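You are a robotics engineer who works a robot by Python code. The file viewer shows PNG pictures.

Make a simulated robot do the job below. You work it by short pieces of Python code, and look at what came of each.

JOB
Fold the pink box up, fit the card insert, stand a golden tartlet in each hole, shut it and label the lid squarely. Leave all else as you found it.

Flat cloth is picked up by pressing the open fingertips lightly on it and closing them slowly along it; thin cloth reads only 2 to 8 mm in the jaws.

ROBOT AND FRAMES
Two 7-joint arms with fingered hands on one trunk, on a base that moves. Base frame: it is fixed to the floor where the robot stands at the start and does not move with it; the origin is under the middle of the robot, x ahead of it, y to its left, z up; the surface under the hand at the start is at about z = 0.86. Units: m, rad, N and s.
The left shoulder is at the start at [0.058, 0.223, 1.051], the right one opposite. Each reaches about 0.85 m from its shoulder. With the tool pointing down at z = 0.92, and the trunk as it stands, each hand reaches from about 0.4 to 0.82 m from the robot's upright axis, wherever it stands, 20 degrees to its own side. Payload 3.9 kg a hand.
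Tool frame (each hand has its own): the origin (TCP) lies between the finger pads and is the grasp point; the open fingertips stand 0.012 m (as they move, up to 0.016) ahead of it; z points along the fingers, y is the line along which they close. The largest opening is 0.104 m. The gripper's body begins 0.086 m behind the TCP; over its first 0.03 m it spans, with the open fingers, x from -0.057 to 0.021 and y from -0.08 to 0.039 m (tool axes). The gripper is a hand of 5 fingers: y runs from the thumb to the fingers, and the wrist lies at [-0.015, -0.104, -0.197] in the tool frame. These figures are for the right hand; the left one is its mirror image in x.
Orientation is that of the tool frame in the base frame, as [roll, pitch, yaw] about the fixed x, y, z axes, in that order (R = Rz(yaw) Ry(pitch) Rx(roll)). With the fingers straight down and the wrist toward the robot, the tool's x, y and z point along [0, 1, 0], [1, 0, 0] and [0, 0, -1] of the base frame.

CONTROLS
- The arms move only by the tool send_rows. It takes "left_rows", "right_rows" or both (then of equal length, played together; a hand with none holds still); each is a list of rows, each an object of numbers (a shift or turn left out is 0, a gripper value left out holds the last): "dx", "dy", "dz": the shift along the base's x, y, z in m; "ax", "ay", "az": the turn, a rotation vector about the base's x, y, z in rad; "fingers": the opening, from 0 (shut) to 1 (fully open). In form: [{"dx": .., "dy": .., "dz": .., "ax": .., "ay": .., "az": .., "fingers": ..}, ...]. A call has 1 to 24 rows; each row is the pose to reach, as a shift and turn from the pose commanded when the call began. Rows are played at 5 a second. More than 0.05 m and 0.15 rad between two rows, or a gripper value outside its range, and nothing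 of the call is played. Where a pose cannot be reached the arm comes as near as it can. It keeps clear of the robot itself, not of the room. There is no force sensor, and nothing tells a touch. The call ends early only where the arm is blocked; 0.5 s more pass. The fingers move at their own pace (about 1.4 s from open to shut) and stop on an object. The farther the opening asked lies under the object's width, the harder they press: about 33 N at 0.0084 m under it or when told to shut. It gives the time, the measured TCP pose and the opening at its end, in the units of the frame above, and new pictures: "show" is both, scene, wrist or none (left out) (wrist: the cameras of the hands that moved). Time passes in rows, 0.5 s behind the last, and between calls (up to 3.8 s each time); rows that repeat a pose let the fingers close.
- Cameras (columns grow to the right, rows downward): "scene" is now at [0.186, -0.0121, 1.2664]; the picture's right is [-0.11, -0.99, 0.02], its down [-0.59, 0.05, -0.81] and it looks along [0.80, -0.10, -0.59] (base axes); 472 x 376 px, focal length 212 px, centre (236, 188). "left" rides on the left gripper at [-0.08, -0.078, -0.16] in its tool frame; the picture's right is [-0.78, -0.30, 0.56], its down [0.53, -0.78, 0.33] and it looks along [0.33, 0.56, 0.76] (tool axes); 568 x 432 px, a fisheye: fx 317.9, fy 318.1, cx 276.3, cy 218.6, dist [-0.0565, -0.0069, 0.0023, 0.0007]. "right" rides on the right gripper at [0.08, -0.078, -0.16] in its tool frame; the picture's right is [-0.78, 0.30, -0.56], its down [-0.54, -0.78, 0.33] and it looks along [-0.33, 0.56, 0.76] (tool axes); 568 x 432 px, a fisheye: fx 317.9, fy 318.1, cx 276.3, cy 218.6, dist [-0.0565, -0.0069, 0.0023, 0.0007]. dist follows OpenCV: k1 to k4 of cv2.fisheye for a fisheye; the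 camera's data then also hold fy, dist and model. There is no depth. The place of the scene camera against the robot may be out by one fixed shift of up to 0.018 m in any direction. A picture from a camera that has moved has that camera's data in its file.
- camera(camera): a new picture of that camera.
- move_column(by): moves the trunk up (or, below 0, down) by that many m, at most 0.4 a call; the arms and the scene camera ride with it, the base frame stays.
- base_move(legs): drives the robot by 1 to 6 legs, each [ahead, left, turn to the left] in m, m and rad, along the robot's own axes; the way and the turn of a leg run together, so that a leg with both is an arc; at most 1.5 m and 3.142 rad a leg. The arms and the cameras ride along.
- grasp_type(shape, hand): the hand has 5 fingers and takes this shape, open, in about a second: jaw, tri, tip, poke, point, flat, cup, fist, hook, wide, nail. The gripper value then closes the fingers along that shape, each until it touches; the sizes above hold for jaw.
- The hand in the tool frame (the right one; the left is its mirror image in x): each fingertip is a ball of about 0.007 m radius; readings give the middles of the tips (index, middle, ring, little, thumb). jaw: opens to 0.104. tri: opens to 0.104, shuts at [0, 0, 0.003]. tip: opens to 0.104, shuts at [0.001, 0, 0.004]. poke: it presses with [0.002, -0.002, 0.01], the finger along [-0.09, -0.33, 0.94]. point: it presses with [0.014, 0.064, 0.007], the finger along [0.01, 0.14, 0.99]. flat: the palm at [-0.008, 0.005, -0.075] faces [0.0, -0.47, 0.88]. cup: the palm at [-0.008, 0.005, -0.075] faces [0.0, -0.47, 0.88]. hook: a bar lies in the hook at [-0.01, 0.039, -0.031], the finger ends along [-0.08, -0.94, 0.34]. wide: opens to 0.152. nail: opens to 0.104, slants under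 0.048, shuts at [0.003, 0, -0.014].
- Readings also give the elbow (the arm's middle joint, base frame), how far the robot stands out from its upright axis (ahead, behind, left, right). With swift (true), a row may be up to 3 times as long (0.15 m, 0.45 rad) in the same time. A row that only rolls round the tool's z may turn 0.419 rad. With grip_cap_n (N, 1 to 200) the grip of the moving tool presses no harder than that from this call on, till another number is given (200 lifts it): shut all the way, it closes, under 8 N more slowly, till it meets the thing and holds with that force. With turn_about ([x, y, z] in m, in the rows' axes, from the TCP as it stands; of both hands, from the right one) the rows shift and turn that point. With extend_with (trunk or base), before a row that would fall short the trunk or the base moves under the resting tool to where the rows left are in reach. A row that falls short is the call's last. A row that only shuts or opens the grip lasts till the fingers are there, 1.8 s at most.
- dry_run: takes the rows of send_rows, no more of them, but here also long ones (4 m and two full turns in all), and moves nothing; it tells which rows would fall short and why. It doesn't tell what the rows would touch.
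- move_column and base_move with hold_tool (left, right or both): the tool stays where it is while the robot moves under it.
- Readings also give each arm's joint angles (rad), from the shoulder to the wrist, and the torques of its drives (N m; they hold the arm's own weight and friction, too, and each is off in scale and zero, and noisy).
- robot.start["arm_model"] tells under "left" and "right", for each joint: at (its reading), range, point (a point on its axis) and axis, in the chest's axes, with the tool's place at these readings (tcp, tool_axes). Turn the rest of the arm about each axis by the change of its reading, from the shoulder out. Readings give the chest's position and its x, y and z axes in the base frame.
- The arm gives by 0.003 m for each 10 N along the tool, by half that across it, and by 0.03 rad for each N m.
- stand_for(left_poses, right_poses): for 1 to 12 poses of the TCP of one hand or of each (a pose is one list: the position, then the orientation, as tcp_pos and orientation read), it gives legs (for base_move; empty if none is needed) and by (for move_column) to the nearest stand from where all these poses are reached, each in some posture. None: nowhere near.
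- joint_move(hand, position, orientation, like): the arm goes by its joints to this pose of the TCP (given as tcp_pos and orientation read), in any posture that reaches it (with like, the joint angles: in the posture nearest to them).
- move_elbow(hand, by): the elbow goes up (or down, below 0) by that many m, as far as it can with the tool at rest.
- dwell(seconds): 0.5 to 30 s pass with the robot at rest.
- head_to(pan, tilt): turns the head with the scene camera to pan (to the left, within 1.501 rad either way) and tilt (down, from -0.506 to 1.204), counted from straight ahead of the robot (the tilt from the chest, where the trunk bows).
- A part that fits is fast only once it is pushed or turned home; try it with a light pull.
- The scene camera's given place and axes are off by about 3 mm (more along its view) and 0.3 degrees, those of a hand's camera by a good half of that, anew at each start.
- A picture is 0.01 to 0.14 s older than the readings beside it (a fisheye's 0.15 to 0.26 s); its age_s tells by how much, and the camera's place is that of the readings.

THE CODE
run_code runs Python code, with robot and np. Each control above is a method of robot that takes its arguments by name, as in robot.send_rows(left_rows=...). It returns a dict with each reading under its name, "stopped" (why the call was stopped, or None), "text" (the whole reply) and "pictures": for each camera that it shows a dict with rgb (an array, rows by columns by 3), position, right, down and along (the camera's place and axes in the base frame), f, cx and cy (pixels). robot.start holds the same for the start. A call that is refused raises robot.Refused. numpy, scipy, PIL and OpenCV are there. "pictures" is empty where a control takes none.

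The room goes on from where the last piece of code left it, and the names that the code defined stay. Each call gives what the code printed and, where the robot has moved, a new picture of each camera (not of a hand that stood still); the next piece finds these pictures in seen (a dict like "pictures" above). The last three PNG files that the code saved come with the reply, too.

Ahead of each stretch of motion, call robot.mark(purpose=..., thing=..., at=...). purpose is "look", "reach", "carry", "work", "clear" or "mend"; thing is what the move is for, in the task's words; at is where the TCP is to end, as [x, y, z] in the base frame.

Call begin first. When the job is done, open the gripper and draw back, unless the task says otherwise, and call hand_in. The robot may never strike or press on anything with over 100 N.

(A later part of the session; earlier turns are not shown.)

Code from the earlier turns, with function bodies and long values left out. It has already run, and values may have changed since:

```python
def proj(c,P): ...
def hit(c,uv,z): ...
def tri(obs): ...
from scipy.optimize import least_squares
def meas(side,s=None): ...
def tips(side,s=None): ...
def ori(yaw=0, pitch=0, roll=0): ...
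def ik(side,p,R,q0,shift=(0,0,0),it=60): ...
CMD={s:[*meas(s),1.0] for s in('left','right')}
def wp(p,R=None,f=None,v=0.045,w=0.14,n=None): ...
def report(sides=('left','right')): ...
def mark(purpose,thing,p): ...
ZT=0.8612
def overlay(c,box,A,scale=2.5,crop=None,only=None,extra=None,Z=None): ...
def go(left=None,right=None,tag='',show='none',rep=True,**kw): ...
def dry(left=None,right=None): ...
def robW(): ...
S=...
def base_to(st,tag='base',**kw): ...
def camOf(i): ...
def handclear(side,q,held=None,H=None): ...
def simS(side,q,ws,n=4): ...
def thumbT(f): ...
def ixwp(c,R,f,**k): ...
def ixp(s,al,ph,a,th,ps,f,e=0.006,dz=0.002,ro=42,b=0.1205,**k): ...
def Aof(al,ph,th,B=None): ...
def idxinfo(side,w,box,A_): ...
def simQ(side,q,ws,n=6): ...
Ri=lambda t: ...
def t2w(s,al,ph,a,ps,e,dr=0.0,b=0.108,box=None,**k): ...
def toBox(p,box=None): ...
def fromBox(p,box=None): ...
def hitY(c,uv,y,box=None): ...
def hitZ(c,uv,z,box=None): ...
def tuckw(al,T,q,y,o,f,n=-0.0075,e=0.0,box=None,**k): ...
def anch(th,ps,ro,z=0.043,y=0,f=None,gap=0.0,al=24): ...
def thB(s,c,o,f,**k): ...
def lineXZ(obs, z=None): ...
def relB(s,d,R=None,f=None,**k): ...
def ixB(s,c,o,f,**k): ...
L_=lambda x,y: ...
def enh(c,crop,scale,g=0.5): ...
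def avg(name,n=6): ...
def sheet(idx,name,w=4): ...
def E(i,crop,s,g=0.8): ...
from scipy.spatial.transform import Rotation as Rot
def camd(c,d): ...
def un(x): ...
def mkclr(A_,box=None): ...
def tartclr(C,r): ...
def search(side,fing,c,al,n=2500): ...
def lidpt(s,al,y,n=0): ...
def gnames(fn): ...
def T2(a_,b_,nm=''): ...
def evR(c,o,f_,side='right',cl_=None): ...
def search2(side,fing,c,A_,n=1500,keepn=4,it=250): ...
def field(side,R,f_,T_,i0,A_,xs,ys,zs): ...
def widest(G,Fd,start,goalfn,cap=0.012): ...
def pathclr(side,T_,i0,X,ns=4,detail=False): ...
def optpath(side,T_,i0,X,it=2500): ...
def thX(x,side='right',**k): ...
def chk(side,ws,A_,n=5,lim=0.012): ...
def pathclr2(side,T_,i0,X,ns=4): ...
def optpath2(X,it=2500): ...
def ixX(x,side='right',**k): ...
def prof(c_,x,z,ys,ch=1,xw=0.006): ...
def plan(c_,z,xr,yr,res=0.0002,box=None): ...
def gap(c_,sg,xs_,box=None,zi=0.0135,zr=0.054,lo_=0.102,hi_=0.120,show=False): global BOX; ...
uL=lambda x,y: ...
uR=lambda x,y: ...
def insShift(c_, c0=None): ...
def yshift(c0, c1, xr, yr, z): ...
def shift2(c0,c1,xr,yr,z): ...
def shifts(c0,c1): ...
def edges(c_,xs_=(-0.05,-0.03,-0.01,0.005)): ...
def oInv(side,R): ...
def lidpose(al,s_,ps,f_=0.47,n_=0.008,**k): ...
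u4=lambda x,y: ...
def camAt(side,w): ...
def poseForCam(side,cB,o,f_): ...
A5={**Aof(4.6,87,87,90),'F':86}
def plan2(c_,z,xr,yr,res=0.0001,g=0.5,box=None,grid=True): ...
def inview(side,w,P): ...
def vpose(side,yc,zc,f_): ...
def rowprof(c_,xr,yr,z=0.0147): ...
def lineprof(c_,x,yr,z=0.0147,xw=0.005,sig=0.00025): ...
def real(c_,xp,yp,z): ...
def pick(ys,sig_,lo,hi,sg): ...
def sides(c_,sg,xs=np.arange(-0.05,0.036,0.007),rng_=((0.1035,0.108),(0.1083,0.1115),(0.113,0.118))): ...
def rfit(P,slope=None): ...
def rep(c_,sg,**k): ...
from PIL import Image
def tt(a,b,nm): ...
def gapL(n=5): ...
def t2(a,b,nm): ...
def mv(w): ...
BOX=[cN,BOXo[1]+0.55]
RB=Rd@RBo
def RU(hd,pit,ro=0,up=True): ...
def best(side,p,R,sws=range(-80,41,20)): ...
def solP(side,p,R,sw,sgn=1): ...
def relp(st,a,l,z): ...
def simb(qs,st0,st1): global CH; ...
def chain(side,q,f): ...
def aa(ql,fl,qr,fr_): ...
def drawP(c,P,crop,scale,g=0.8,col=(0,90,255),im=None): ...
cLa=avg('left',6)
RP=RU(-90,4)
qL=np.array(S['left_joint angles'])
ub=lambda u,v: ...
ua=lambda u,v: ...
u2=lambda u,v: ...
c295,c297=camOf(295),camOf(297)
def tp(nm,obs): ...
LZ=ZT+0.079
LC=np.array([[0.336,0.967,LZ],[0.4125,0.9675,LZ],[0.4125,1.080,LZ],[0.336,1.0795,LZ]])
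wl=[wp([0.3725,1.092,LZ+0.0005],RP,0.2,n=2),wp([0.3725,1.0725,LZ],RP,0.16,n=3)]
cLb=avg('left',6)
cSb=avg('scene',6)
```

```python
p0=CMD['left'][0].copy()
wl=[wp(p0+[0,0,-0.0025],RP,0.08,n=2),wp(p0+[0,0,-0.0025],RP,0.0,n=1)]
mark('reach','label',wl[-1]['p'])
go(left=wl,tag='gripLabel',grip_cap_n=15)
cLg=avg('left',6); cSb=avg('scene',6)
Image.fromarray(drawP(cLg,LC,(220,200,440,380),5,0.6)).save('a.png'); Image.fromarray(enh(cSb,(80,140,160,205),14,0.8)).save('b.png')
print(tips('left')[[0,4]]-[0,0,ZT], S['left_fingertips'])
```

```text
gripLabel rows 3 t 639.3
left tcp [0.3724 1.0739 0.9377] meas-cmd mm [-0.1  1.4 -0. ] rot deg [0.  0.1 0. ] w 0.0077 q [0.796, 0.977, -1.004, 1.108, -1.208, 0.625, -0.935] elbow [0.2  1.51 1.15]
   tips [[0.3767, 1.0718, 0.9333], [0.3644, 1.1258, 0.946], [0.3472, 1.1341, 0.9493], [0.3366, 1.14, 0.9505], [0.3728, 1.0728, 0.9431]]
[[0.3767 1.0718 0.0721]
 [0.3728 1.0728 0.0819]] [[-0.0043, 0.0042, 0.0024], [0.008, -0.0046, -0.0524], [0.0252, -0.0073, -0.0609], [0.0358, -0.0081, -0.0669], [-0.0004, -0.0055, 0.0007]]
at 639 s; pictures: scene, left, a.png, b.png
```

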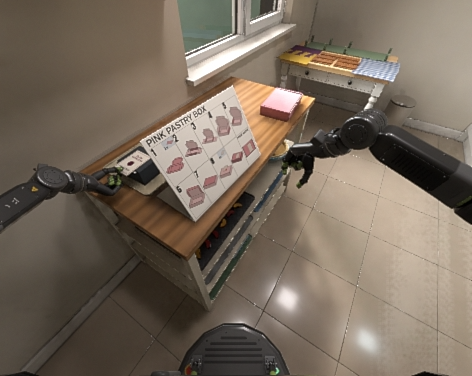

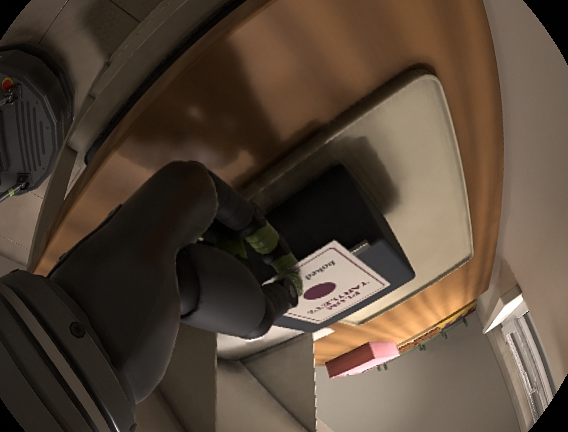

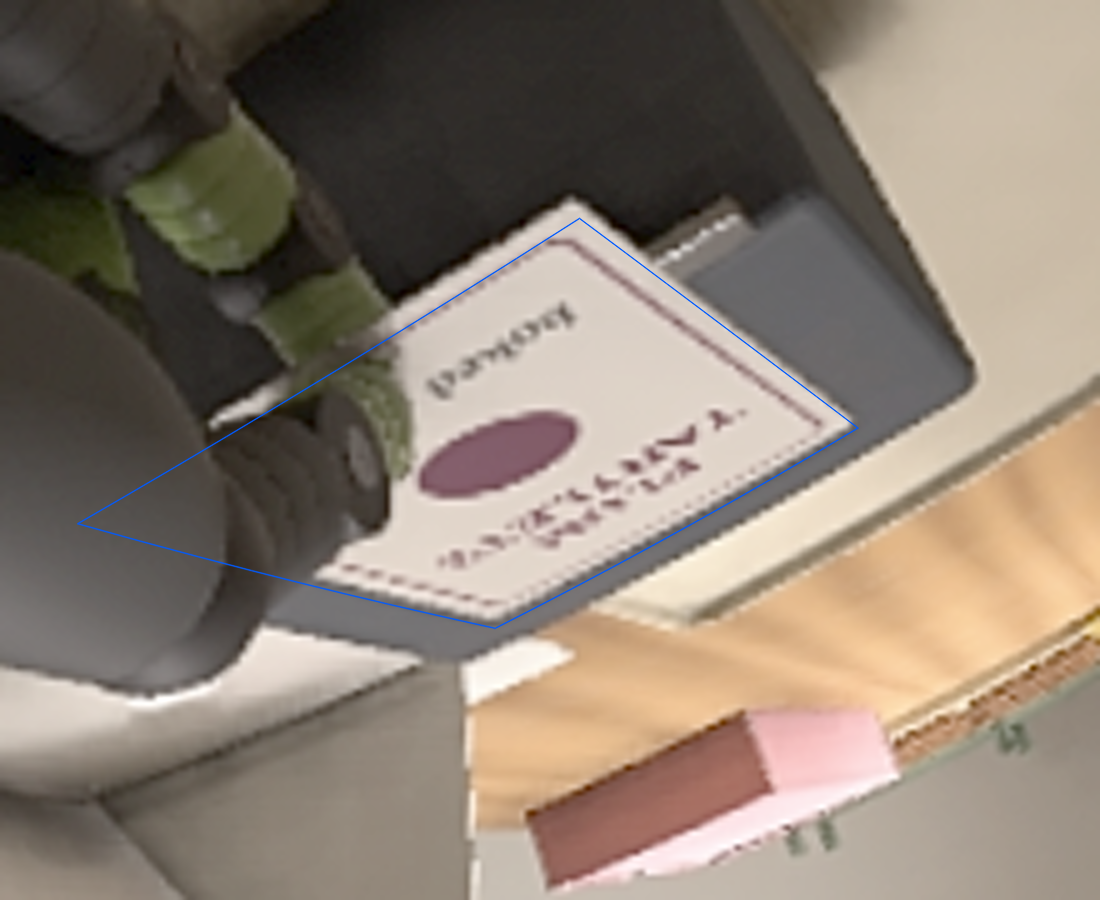

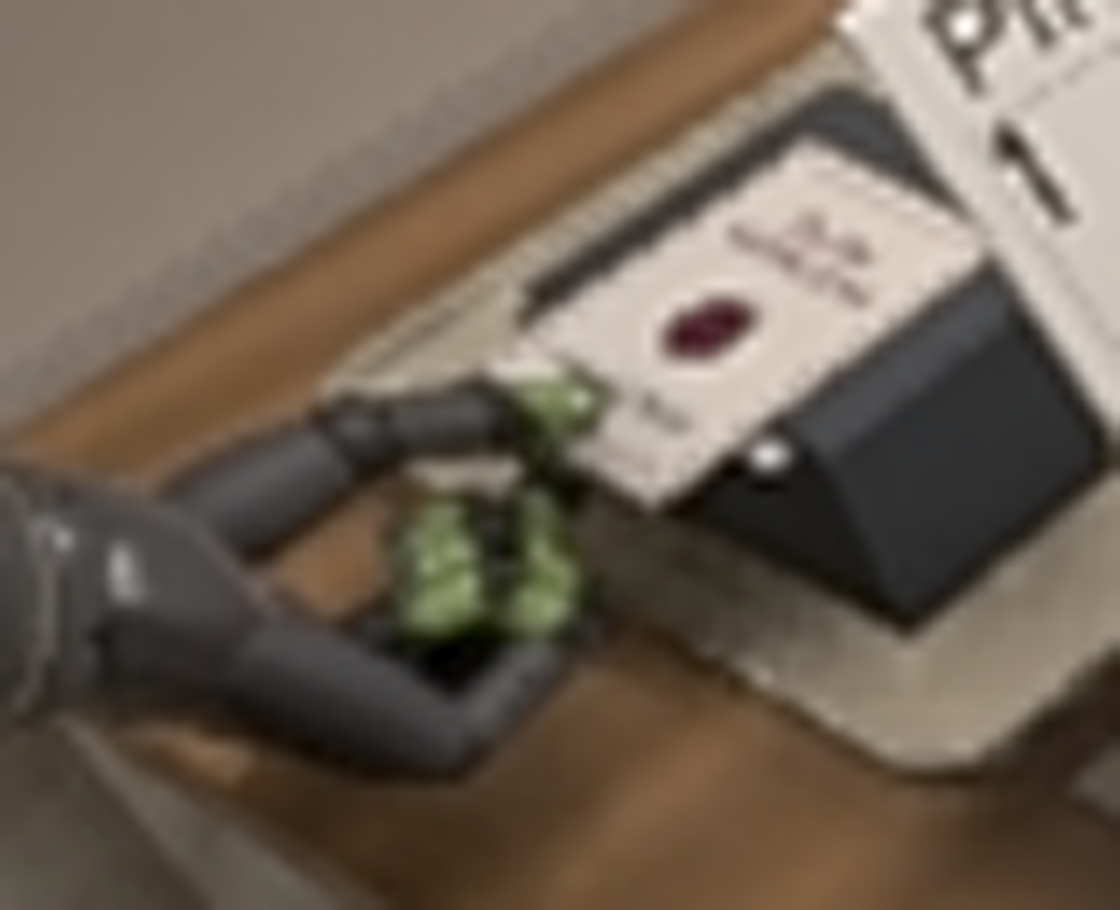

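```python
p0=CMD['left'][0].copy()
wl=[wp(p0+[0,0.012,0.006],RP,0.0,n=4),wp(p0+[0,0.022,0.016],RP,0.0,n=3)]
mark('carry','label',wl[-1]['p'])
go(left=wl,tag='peel1')
cLh=avg('left',6); cSb=avg('scene',6)
Image.fromarray(drawP(cLh,LC,(220,180,460,380),5,0.6)).save('a.png'); Image.fromarray(enh(cSb,(80,135,160,205),14,0.8)).save('b.png')
print(tips('left')[[0,4]]-[0,0,ZT], S['left_fingertips'])
```

```text
peel1 rows 7 t 641.1
left tcp [0.3733 1.0942 0.9538] meas-cmd mm [ 0.8 -0.3  0.1] rot deg [-0.  -0.   0.1] w 0.0072 q [0.77, 1.061, -0.993, 1.199, -1.196, 0.621, -0.909] elbow [0.2  1.53 1.16]
   tips [[0.3776, 1.0921, 0.9494], [0.3655, 1.152, 0.9604], [0.3483, 1.1592, 0.9626], [0.3363, 1.164, 0.9643], [0.3737, 1.0932, 0.9592]]
[[0.3776 1.0921 0.0882]
 [0.3737 1.0932 0.098 ]] [[-0.0043, 0.0042, 0.0024], [0.0077, -0.0026, -0.0581], [0.0249, -0.0043, -0.0655], [0.0369, -0.0056, -0.0704], [-0.0004, -0.0055, 0.0007]]
at 641 s; pictures: scene, left, a.png, b.png
```

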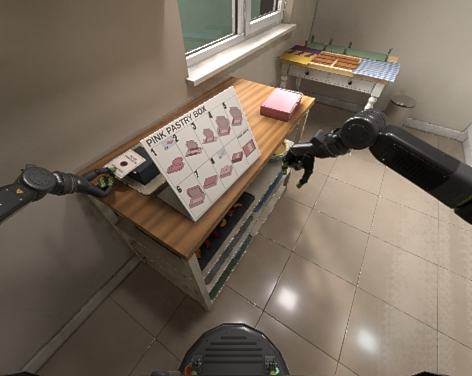

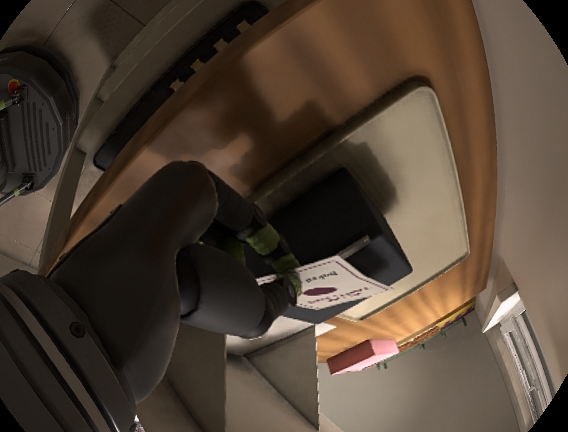

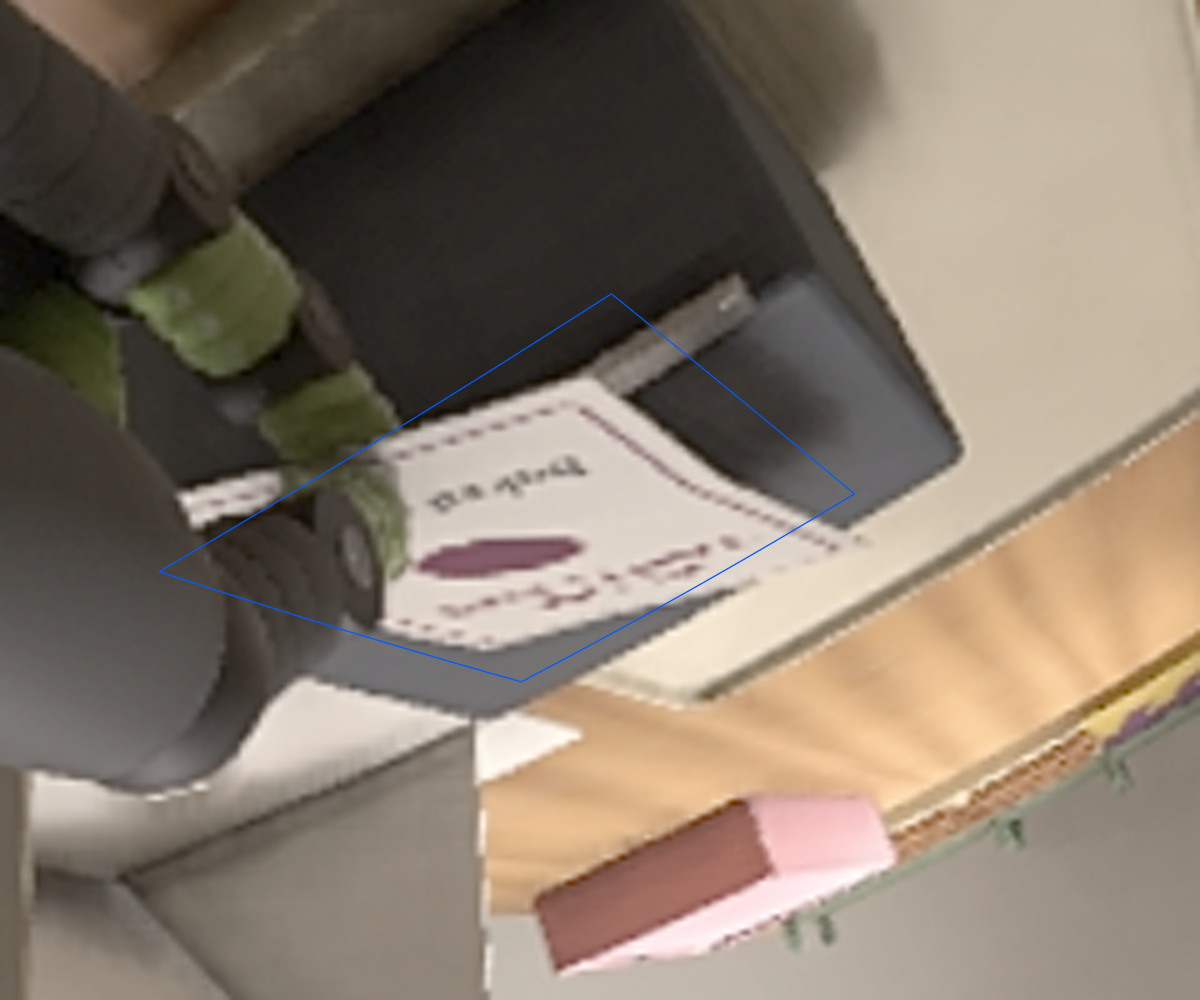

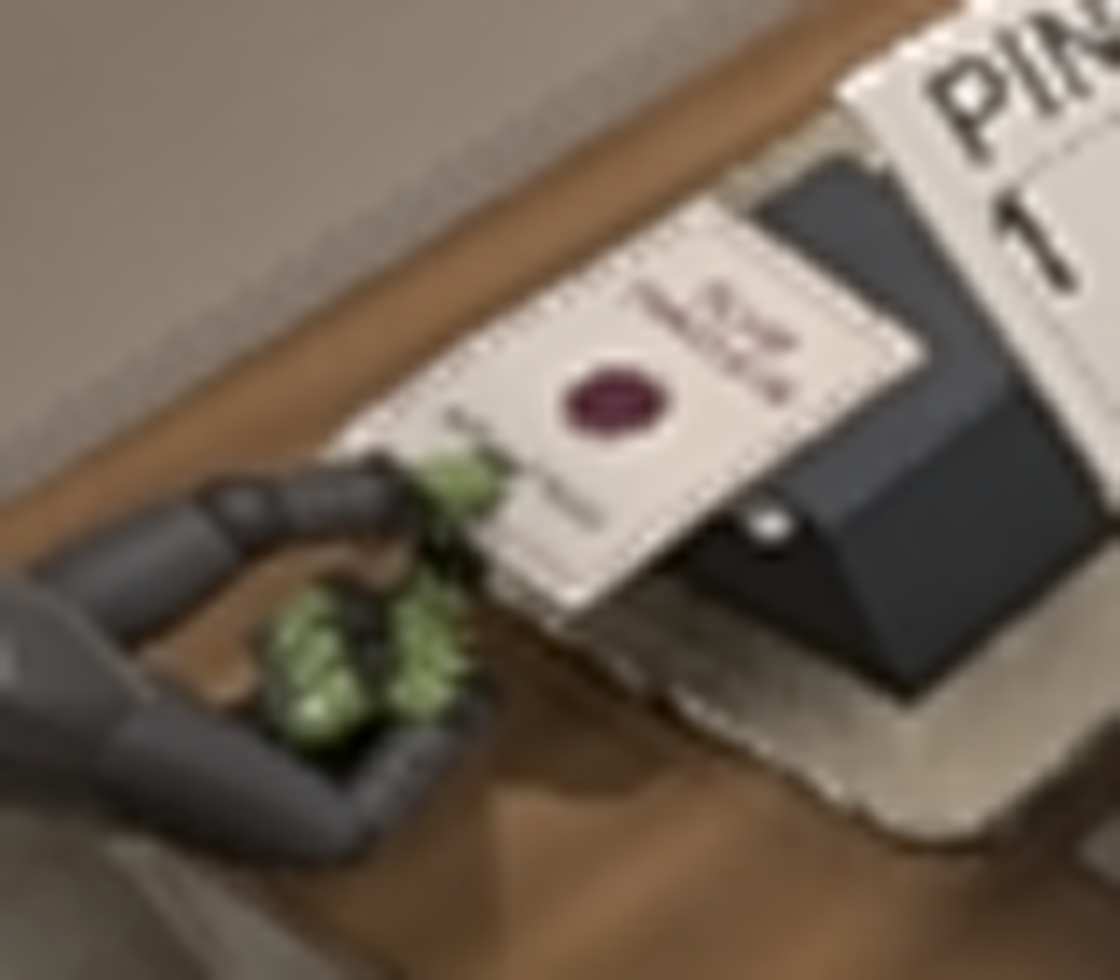

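```python
p0=CMD['left'][0].copy()
wl=[wp(p0+[-0.004,0.02,0.03],RP,0.0,n=2),wp([0.355,1.135,1.04],RP,0.0,n=3)]
mark('carry','label',wl[-1]['p'])
go(left=wl,tag='peel2')
cLh=avg('left',8); cSb=avg('scene',8)
Image.fromarray(enh(cLh,(230,200,430,360),6,0.8)).save('a.png'); Image.fromarray(enh(cSb,(60,110,160,190),12,0.9)).save('b.png')
print(S['left_fingertips'])
```

```text
peel2 rows 5 t 642.5
left tcp [0.358  1.1362 1.0394] meas-cmd mm [ 3.   1.2 -0.6] rot deg [ 0.1 -0.  -0. ] w 0.0036 q [0.799, 1.312, -0.979, 1.508, -1.227, 0.653, -0.7] elbow [0.21 1.59 1.22]
   tips [[0.3599, 1.1344, 1.0358], [0.3504, 1.194, 1.0461], [0.3332, 1.2013, 1.0483], [0.3212, 1.2061, 1.05], [0.3583, 1.1337, 1.0449]]
[[-0.0019, 0.0035, 0.0021], [0.0077, -0.0026, -0.0581], [0.0249, -0.0043, -0.0655], [0.0369, -0.0056, -0.0704], [-0.0003, -0.0057, 0.0021]]
at 643 s; pictures: scene, left, a.png, b.png
```

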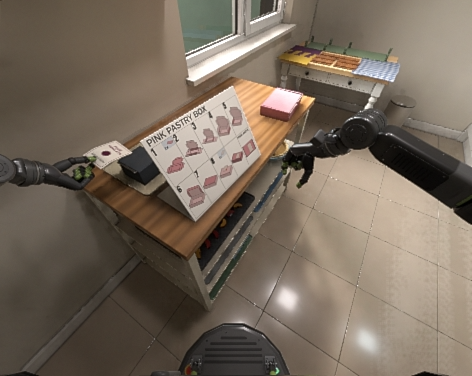

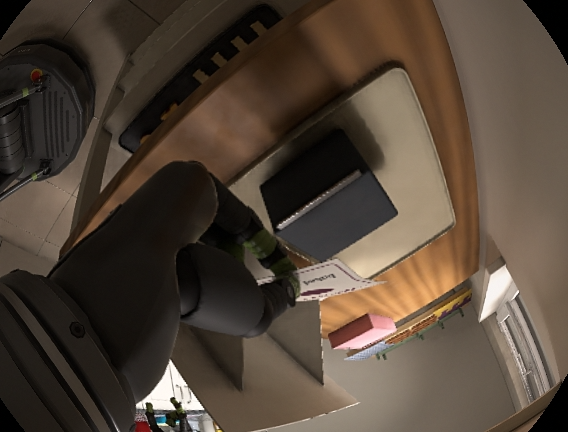

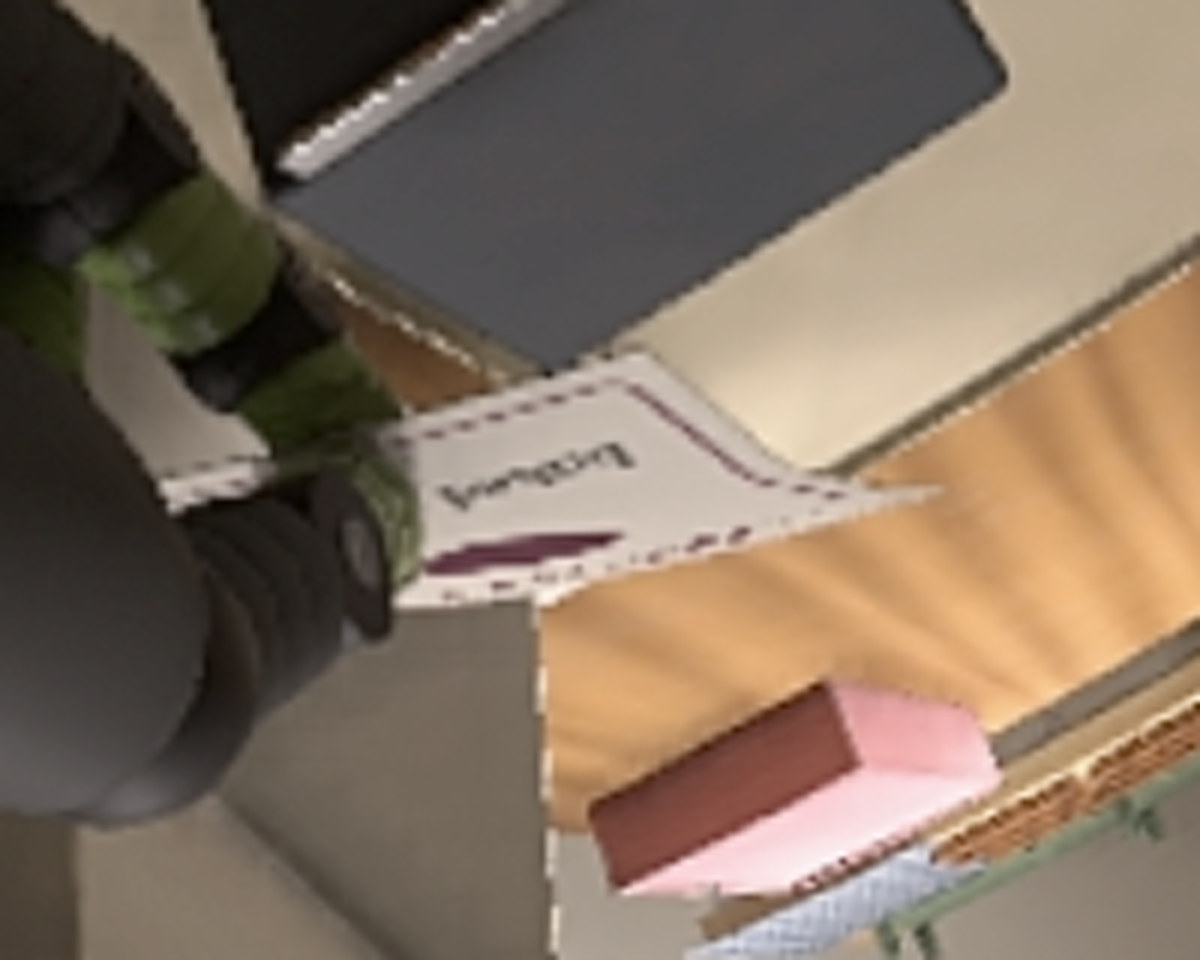

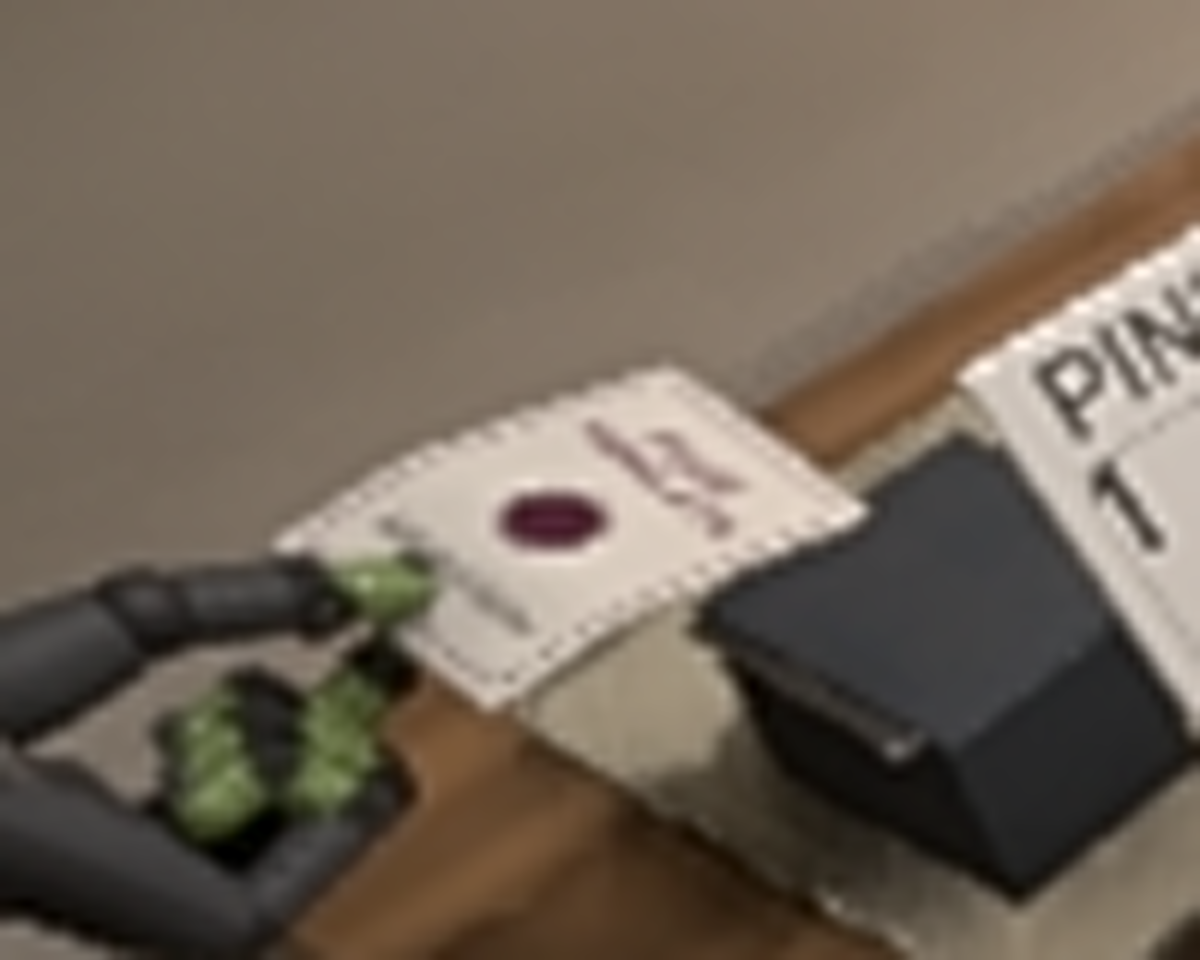

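```python
LW,LL=0.0765,0.113
def labpts(x,uv):
    # x: pos(3) of near-edge middle, rotvec(3), droop, hinge; label axes: u to the hand's left, v ahead, n up
    R=Rot.from_rotvec(x[3:6]).as_matrix(); out=[]
    for u,v in uv:
        v=x[7] if v is None else v
        q=np.array([v,u,0]) if v<=x[7] else np.array([x[7]+(v-x[7])*np.cos(x[6]),u,-(v-x[7])*np.sin(x[6])])
        out.append(x[:3]+R@q)
    return np.array(out)
def crp(u,v,s,o): return (np.array([u,v])+0.5)/s-0.5+np.array(o)
h=LW/2
offS=crp(395,585,12,(60,110))-proj(cSb,tips('left')[4]); print('scene px offset',offS)
obs=[(cLh,(h,0),crp(640,350,6,(230,200))),(cLh,(h,None),crp(787,467,6,(230,200))),(cLh,(h,LL),crp(948,490,6,(230,200))),(cLh,(-h,LL),crp(540,603,6,(230,200)))]
obsS=[((h,0),(268,550)),((-h,0),(490,712)),((h,LL),(668,365)),((-h,LL),(870,515)),((h,None),(415,448)),((-h,None),(630,615)),((0,0.048),(553,520))]
p_,R_=meas('left')
def fres(z):
    x=z[:8]; r=[proj(c,labpts(x,[k])[0])-uv for c,k,uv in obs]+[proj(cSb,labpts(x,[k])[0])+z[8:10]-crp(*uv,12,(60,110)) for k,uv in obsS]
    Rl=Rot.from_rotvec(x[3:6]).as_matrix(); mid=tips('left')[[0,4]].mean(0)
    return np.r_[np.ravel(r),(z[8:10]-offS)*0.7,(mid-x[:3])@Rl[:,2]*700]
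z0=np.r_[p_+[0,0.006,0],Rot.from_euler('xz',[20,-90],degrees=True).as_rotvec(),0.3,0.055,offS]
so=least_squares(fres,z0); x=so.x[:8]; print(so.fun.round(1),so.x[8:])
Rl=Rot.from_rotvec(x[3:6]).as_matrix()
print('world roll,pitch,yaw',Rot.from_matrix(Rl).as_euler('xyz',degrees=True).round(1),'droop',np.degrees(x[6]).round(1),'hinge',x[7].round(4))
print('pinch in label',(Rl.T@(tips('left')[[0,4]].mean(0)-x[:3])).round(4))
LT=(R_.T@(x[:3]-p_),R_.T@Rl); print(LT)
```

```text
scene px offset [-3.6664 -0.1323]
[-0.1  0.8  0.8 -0.1  2.5 -1.2 -3.6  0.8  1.2  0.1  1.8 -0.  -1.3 -0.8 -0.6 -1.5 -0.7  1.3  0.1  0.3  0.2  0.3 -1.1  0.5  1.4] [-5.1966  0.6348]
world roll,pitch,yaw [ 15.   -3.9 -89.6] droop 14.9 hinge 0.0372
pinch in label [0.0022 0.0061 0.002 ]
(array([0.0043, 0.0027, 0.0005]), array([[-0.0078, -0.9659,  0.2589],
       [-0.1395, -0.2554, -0.9567],
       [ 0.9902, -0.0436, -0.1327]]))
at 643 s; pictures: none, as the robot has not moved
```

```python
LAB=np.array([[x_,y_,z_] for x_ in(-0.039,0,0.039) for y_,z_ in((0,-0.008),(0,0.045),(0.03,0.104))])
RP2=RU(-88,4,-13)
print(Rot.from_matrix(RP2@LT[1]).as_euler('xyz',degrees=True).round(1))
wl=[wp([0.315,1.14,1.14],RU(-89,4,-7),0.0,v=0.04),wp([0.24,1.125,1.225],RP2,0.0,v=0.04)]
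qL=np.array(S['left_joint angles']); qR=np.array(S['right_joint angles']); o=simS('left',qL,wl); print(o)
print([min(handclear('left',ik('left',w['p'],w['R'],o[0])[0],LAB).values()) for w in wl])
ST1=(*robW()[0],robW()[1]); SPL=(-0.43,0.02,22)
print(simb({'left':o[0],'right':qR},ST1,SPL), dry(left=wl))
```

```text
[  2.   -3.7 -85.8]
(array([ 1.1382,  1.3821, -0.8558,  1.9186, -1.3701,  1.0119,  0.0763]), {'card': 0.085, 'cab': 0.056}, 0.59, 0.0, 1.01, -14)
[0.066, 0.063]
left every row is in reach
{'larmcard': 0.151, 'larmcab': 0.055, 'lhandcard': 0.044, 'lhandcab': 0.119, 'Xmin': np.float64(-0.615)} True
at 643 s; pictures: scene
```

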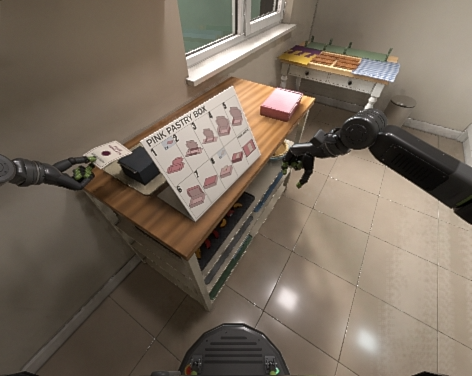

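```python
wl=[wp([0.31,1.14,1.145],RU(-89,4,-7),0.0,v=0.04),wp([0.20,1.115,1.235],RP2,0.0,v=0.04)]
mark('carry','label',wl[-1]['p'])
go(left=wl,tag='upLabel')
qL=np.array(S['left_joint angles']); print(simb({'left':qL,'right':qR},ST1,SPL),S['left_fingertips'])
cLi=avg('left',6); cSi=avg('scene',6)
Image.fromarray(enh(cLi,(230,200,430,360),6,0.8)).save('a.png'); Image.fromarray(enh(cSi,(80,70,190,150),10,0.9)).save('b.png')
```

```text
upLabel rows 7 t 645.1
left tcp [0.2025 1.1159 1.2335] meas-cmd mm [ 2.5  0.9 -1.5] rot deg [-0.1 -0.2 -0. ] w 0.0039 q [1.134, 1.36, -0.817, 2.042, -1.461, 1.026, 0.243] elbow [0.21 1.59 1.25]
   tips [[0.2038, 1.1143, 1.2291], [0.1936, 1.1733, 1.2417], [0.177, 1.1797, 1.2477], [0.1654, 1.1839, 1.2519], [0.205, 1.1137, 1.239]]
{'larmcard': 0.164, 'larmcab': 0.071, 'lhandcard': 0.052, 'lhandcab': 0.151, 'Xmin': np.float64(-0.615)} [[-0.0021, 0.0039, 0.0019], [0.0077, -0.0026, -0.0581], [0.0249, -0.0043, -0.0655], [0.0369, -0.0056, -0.0704], [-0.0011, -0.006, 0.0019]]
at 645 s; pictures: scene, left, a.png, b.png
```

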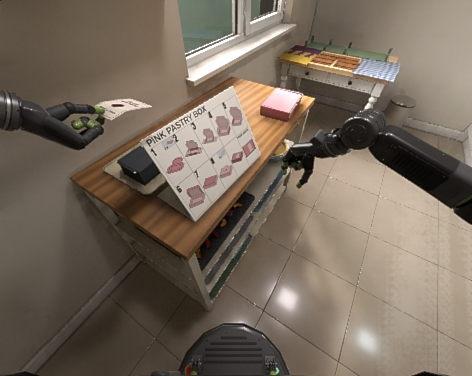

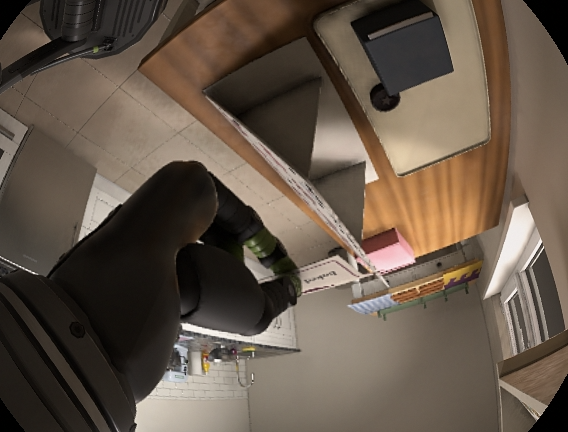

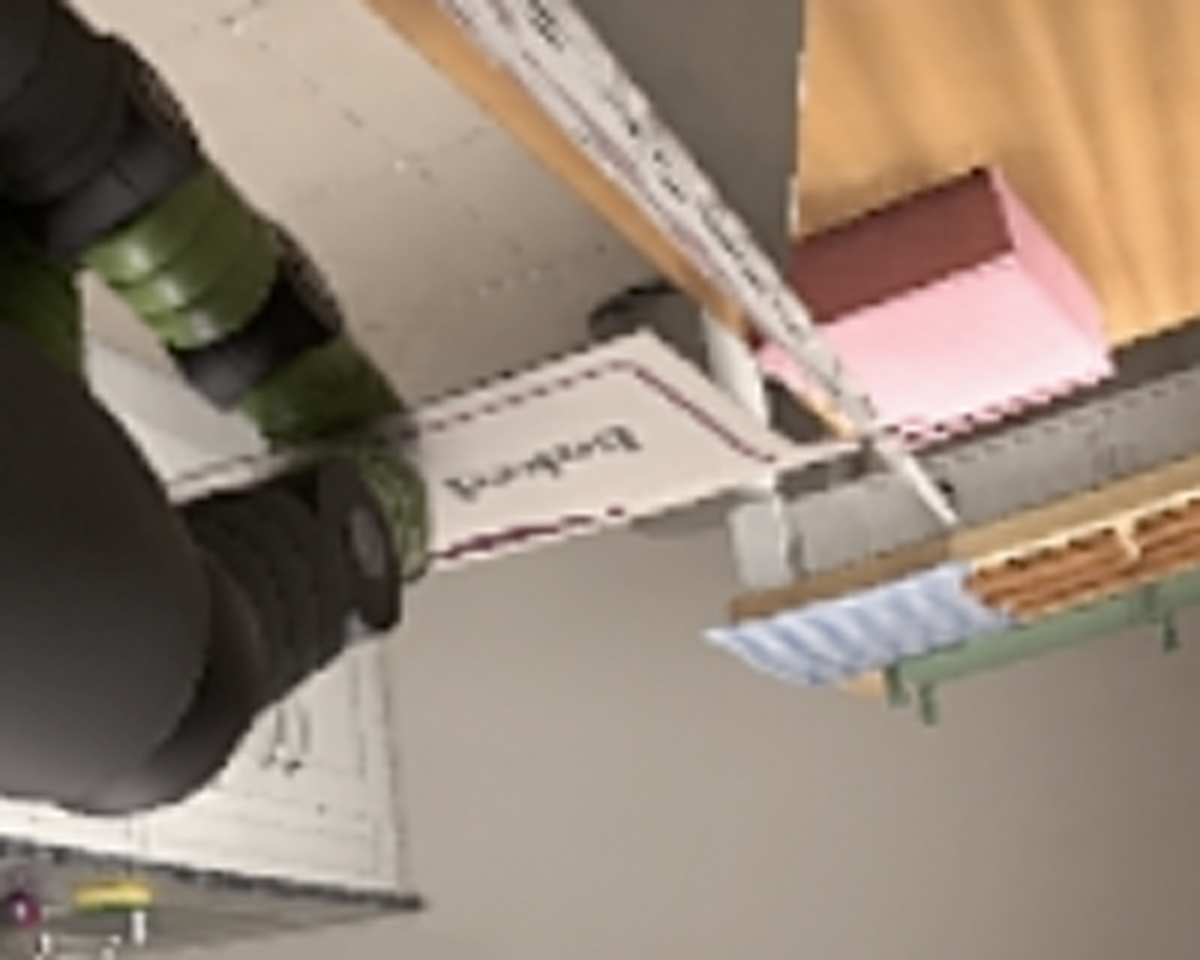

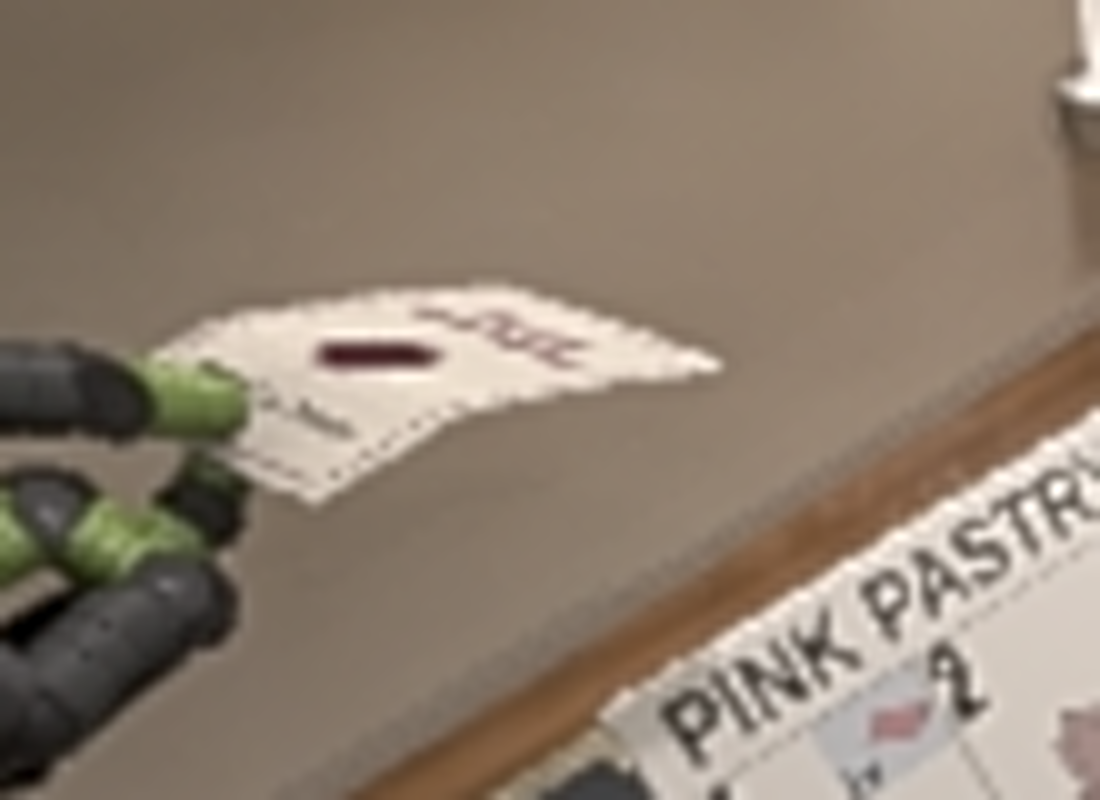

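```python
mark('carry','label',relp(SPL,0.49,0.28,1.235))
r=base_to(SPL,'toBoxLabel'); print(r['stopped']); report(); print(S['left_fingertips'])
cLj=avg('left',6); cSj=avg('scene',6); cRj=avg('right',6)
Image.fromarray(enh(cLj,(230,200,430,360),5,0.8)).save('a.png')
Az={**A5,'L':90,'T':90,'F':85}
Image.fromarray(overlay(cRj,BOX,Az,scale=2,only=('L','F','SL','SR'))).save('b.png')
```

```text
robot [-0.4662 -0.0006] 19.078476824992347
None
left tcp [-0.0964  0.4252  1.2335] meas-cmd mm [-0.3  2.7 -1.5] rot deg [ 0.2 -0.1 -0. ] w 0.0039 q [1.14, 1.354, -0.815, 2.035, -1.456, 1.038, 0.243] elbow [-0.56  0.54  1.25]
   tips [[-0.0947, 0.4261, 1.2291], [-0.1543, 0.4297, 1.2421], [-0.1643, 0.415, 1.2482], [-0.171, 0.4048, 1.2526], [-0.0937, 0.4272, 1.2389]]
right tcp [0.0604 0.0036 1.0266] meas-cmd mm [ 1.  -0.8 -2.3] rot deg [-0.   0.3 -0. ] w 0.0486 q [1.126, 0.862, -1.114, 1.693, 1.375, -1.103, 0.339] elbow [-0.11 -0.36  1.19]
   tips [[0.08, 0.0271, 1.0202], [0.0749, -0.0116, 1.0706], [0.0866, -0.0246, 1.0732], [0.0959, -0.0337, 1.077], [0.0381, -0.0201, 1.0263]]
[[-0.0021, 0.0039, 0.0019], [0.0077, -0.0026, -0.0581], [0.0249, -0.0043, -0.0655], [0.0369, -0.0056, -0.0704], [-0.0011, -0.006, 0.0019]]
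at 653 s; pictures: scene, right, left, a.png, b.png
```

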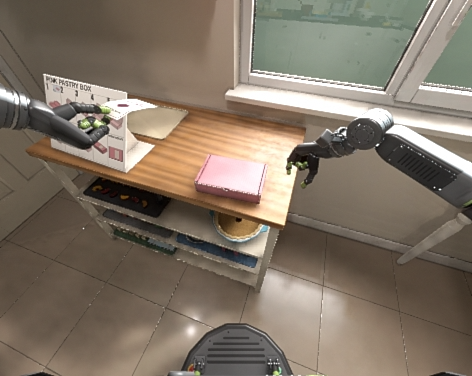

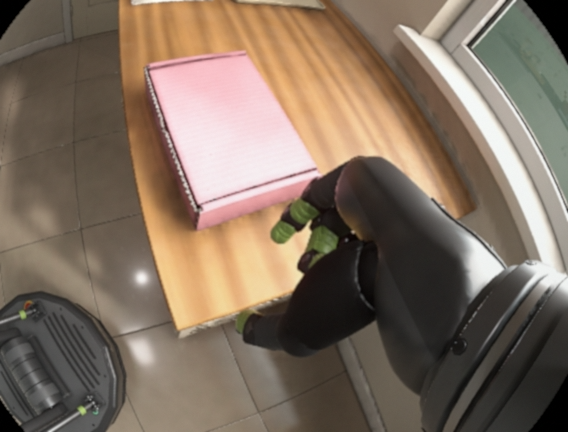

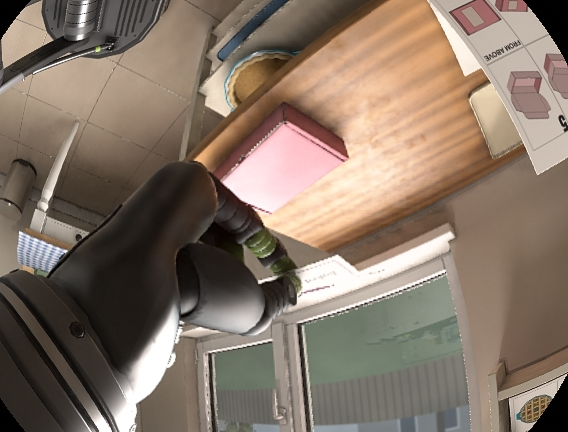

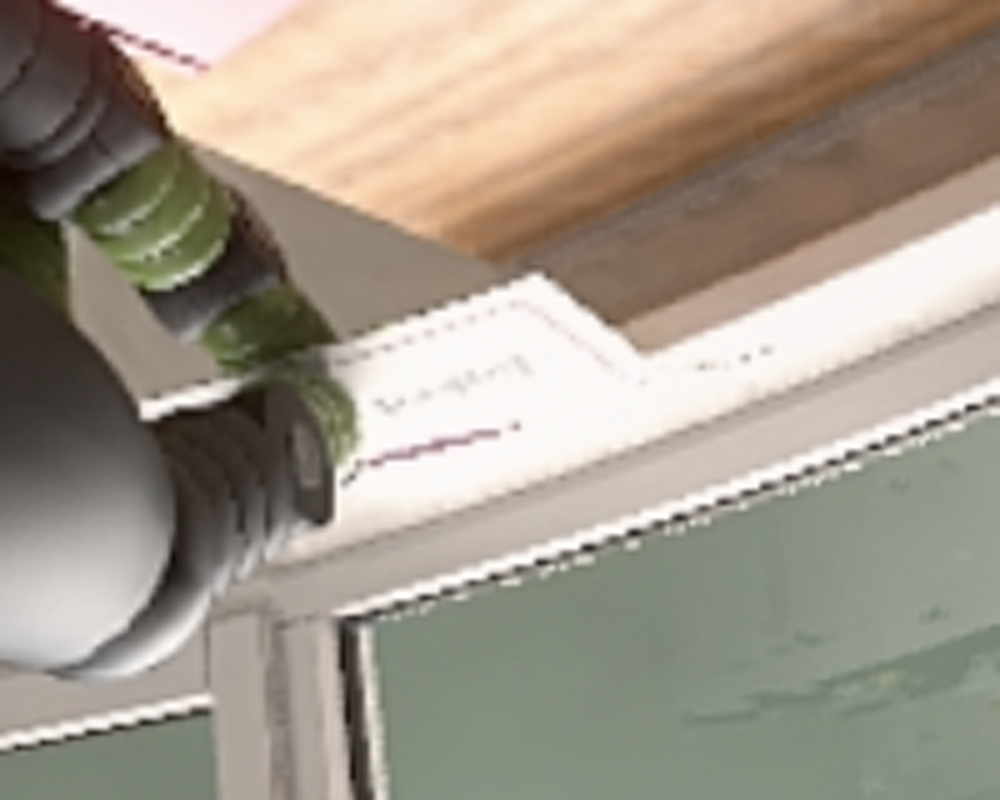

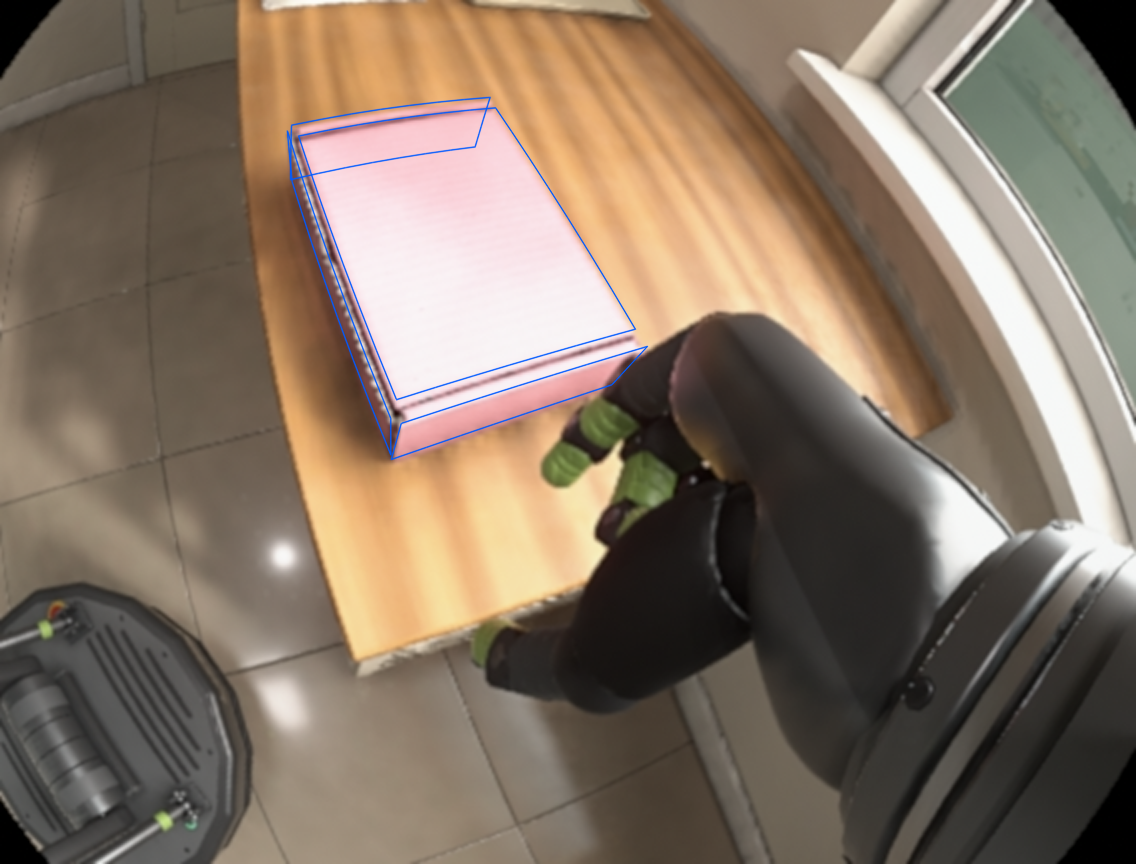

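```python
qL=np.array(S['left_joint angles']); qR=np.array(S['right_joint angles'])
YL=-0.0187
def lh(x,z,pit,y=YL,dyaw=0,ro=-13,f=0.0,**k): return wp(fromBox([x,y,z]),RU(BOX[1]-2.2+dyaw,pit,ro),f,**k)
wl=[lh(-0.09,0.20,10),lh(-0.045,0.125,15)]
o=simS('left',qL,wl,n=8); print(o)
for pit in(15,25,30):
    w=lh(-0.045,0.085,pit)
    for sw in(-25,-10,5): 
        s_=solP('left',w['p'],w['R'],sw); print(pit,sw,round(s_[0],2),s_[1].round(2))
qLp=solP('left',*[lh(-0.045,0.085,25)[k] for k in('p','R')],-10)[1]; qLh=solP('left',wl[-1]['p'],wl[-1]['R'],-10)[1]
for th in(45,55,65):
  for ro in(10,20,30):
    for pi_ in(5,-5):
        w=ixwp(fromBox([0.036,YL,0.061]),RB@ori(th,pi_,ro),0.55)
        s_=solP('right',w['p'],w['R'],-25,-1)
        if not s_: print(th,ro,pi_,None); continue
        cam=toBox(w['p']+w['R']@[0.08,-0.078,-0.16]); thb=toBox(w['p']+w['R']@thumbT(0.55))
        print(th,ro,pi_,round(s_[0],2),s_[1].round(2),'clr',aa(qLp,0,s_[1],0.55),aa(qLh,0,s_[1],0.55),'cam',cam.round(2),'thumb',thb.round(3))
```

```text
(array([ 1.0322,  0.3753, -1.257 ,  1.575 , -2.4771,  1.0972,  1.0226]), {}, 0.34, 0.0, 1.25, -24)
15 -25 0.33 [ 0.96  0.36 -1.27  1.51 -2.54  1.02  1.01]
15 -10 0.41 [ 1.15  0.39 -1.53  1.51 -2.45  0.91  1.19]
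15 5 0.47 [ 1.33  0.37 -1.8   1.51 -2.39  0.79  1.38]
25 -25 0.53 [ 1.04  0.31 -1.25  1.42 -2.33  1.16  0.91]
25 -10 0.67 [ 1.2   0.34 -1.51  1.42 -2.19  1.02  1.04]
25 5 0.73 [ 1.38  0.33 -1.77  1.42 -2.07  0.87  1.15]
30 -25 0.63 [ 1.07  0.27 -1.24  1.35 -2.24  1.22  0.87]
30 -10 0.71 [ 1.23  0.3  -1.5   1.35 -2.08  1.08  0.97]
30 5 0.7 [ 1.4   0.3  -1.75  1.35 -1.92  0.93  1.05]
45 10 5 0.66 [ 1.09  0.26 -1.17  0.95  1.16 -0.76  0.09] clr 0.02 0.028 cam [-0.09 -0.07  0.23] thumb [-0.015 -0.069  0.056]
45 10 -5 0.54 [ 1.19  0.13 -1.18  0.7   1.28 -0.94 -0.05] clr 0.037 0.039 cam [-0.07 -0.05  0.25] thumb [-0.014 -0.07   0.068]
45 20 5 0.65 [ 1.1   0.25 -1.16  0.82  1.47 -0.74 -0.1 ] clr 0.045 0.051 cam [-0.07 -0.09  0.23] thumb [-0.016 -0.068  0.056]
45 20 -5 0.44 [ 1.22  0.09 -1.17  0.48  1.57 -0.95 -0.27] clr 0.046 0.052 cam [-0.04 -0.08  0.25] thumb [-0.013 -0.071  0.068]
45 30 5 0.61 [ 1.11  0.22 -1.15  0.64  1.79 -0.79 -0.32] clr 0.044 0.059 cam [-0.05 -0.11  0.23] thumb [-0.016 -0.067  0.056]
45 30 -5 None
55 10 5 0.62 [ 1.13  0.22 -1.16  0.78  1.44 -0.8  -0.32] clr 0.042 0.046 cam [-0.08 -0.09  0.23] thumb [-0.006 -0.077  0.056]
55 10 -5 0.42 [ 1.24  0.05 -1.18  0.46  1.48 -0.98 -0.43] clr 0.05 0.05 cam [-0.06 -0.07  0.25] thumb [-0.004 -0.078  0.068]
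55 20 5 0.5 [ 1.17  0.15 -1.16  0.54  1.75 -0.87 -0.53] clr 0.056 0.064 cam [-0.06 -0.11  0.23] thumb [-0.007 -0.076  0.056]
55 20 -5 None
55 30 5 None
55 30 -5 None
65 10 5 0.46 [ 1.2   0.12 -1.16  0.49  1.7  -0.9  -0.74] clr 0.061 0.056 cam [-0.06 -0.11  0.23] thumb [ 0.005 -0.083  0.056]
65 10 -5 None
65 20 5 None
65 20 -5 None
65 30 5 None
65 30 -5 None
at 653 s; pictures: none, as the robot has not moved
```

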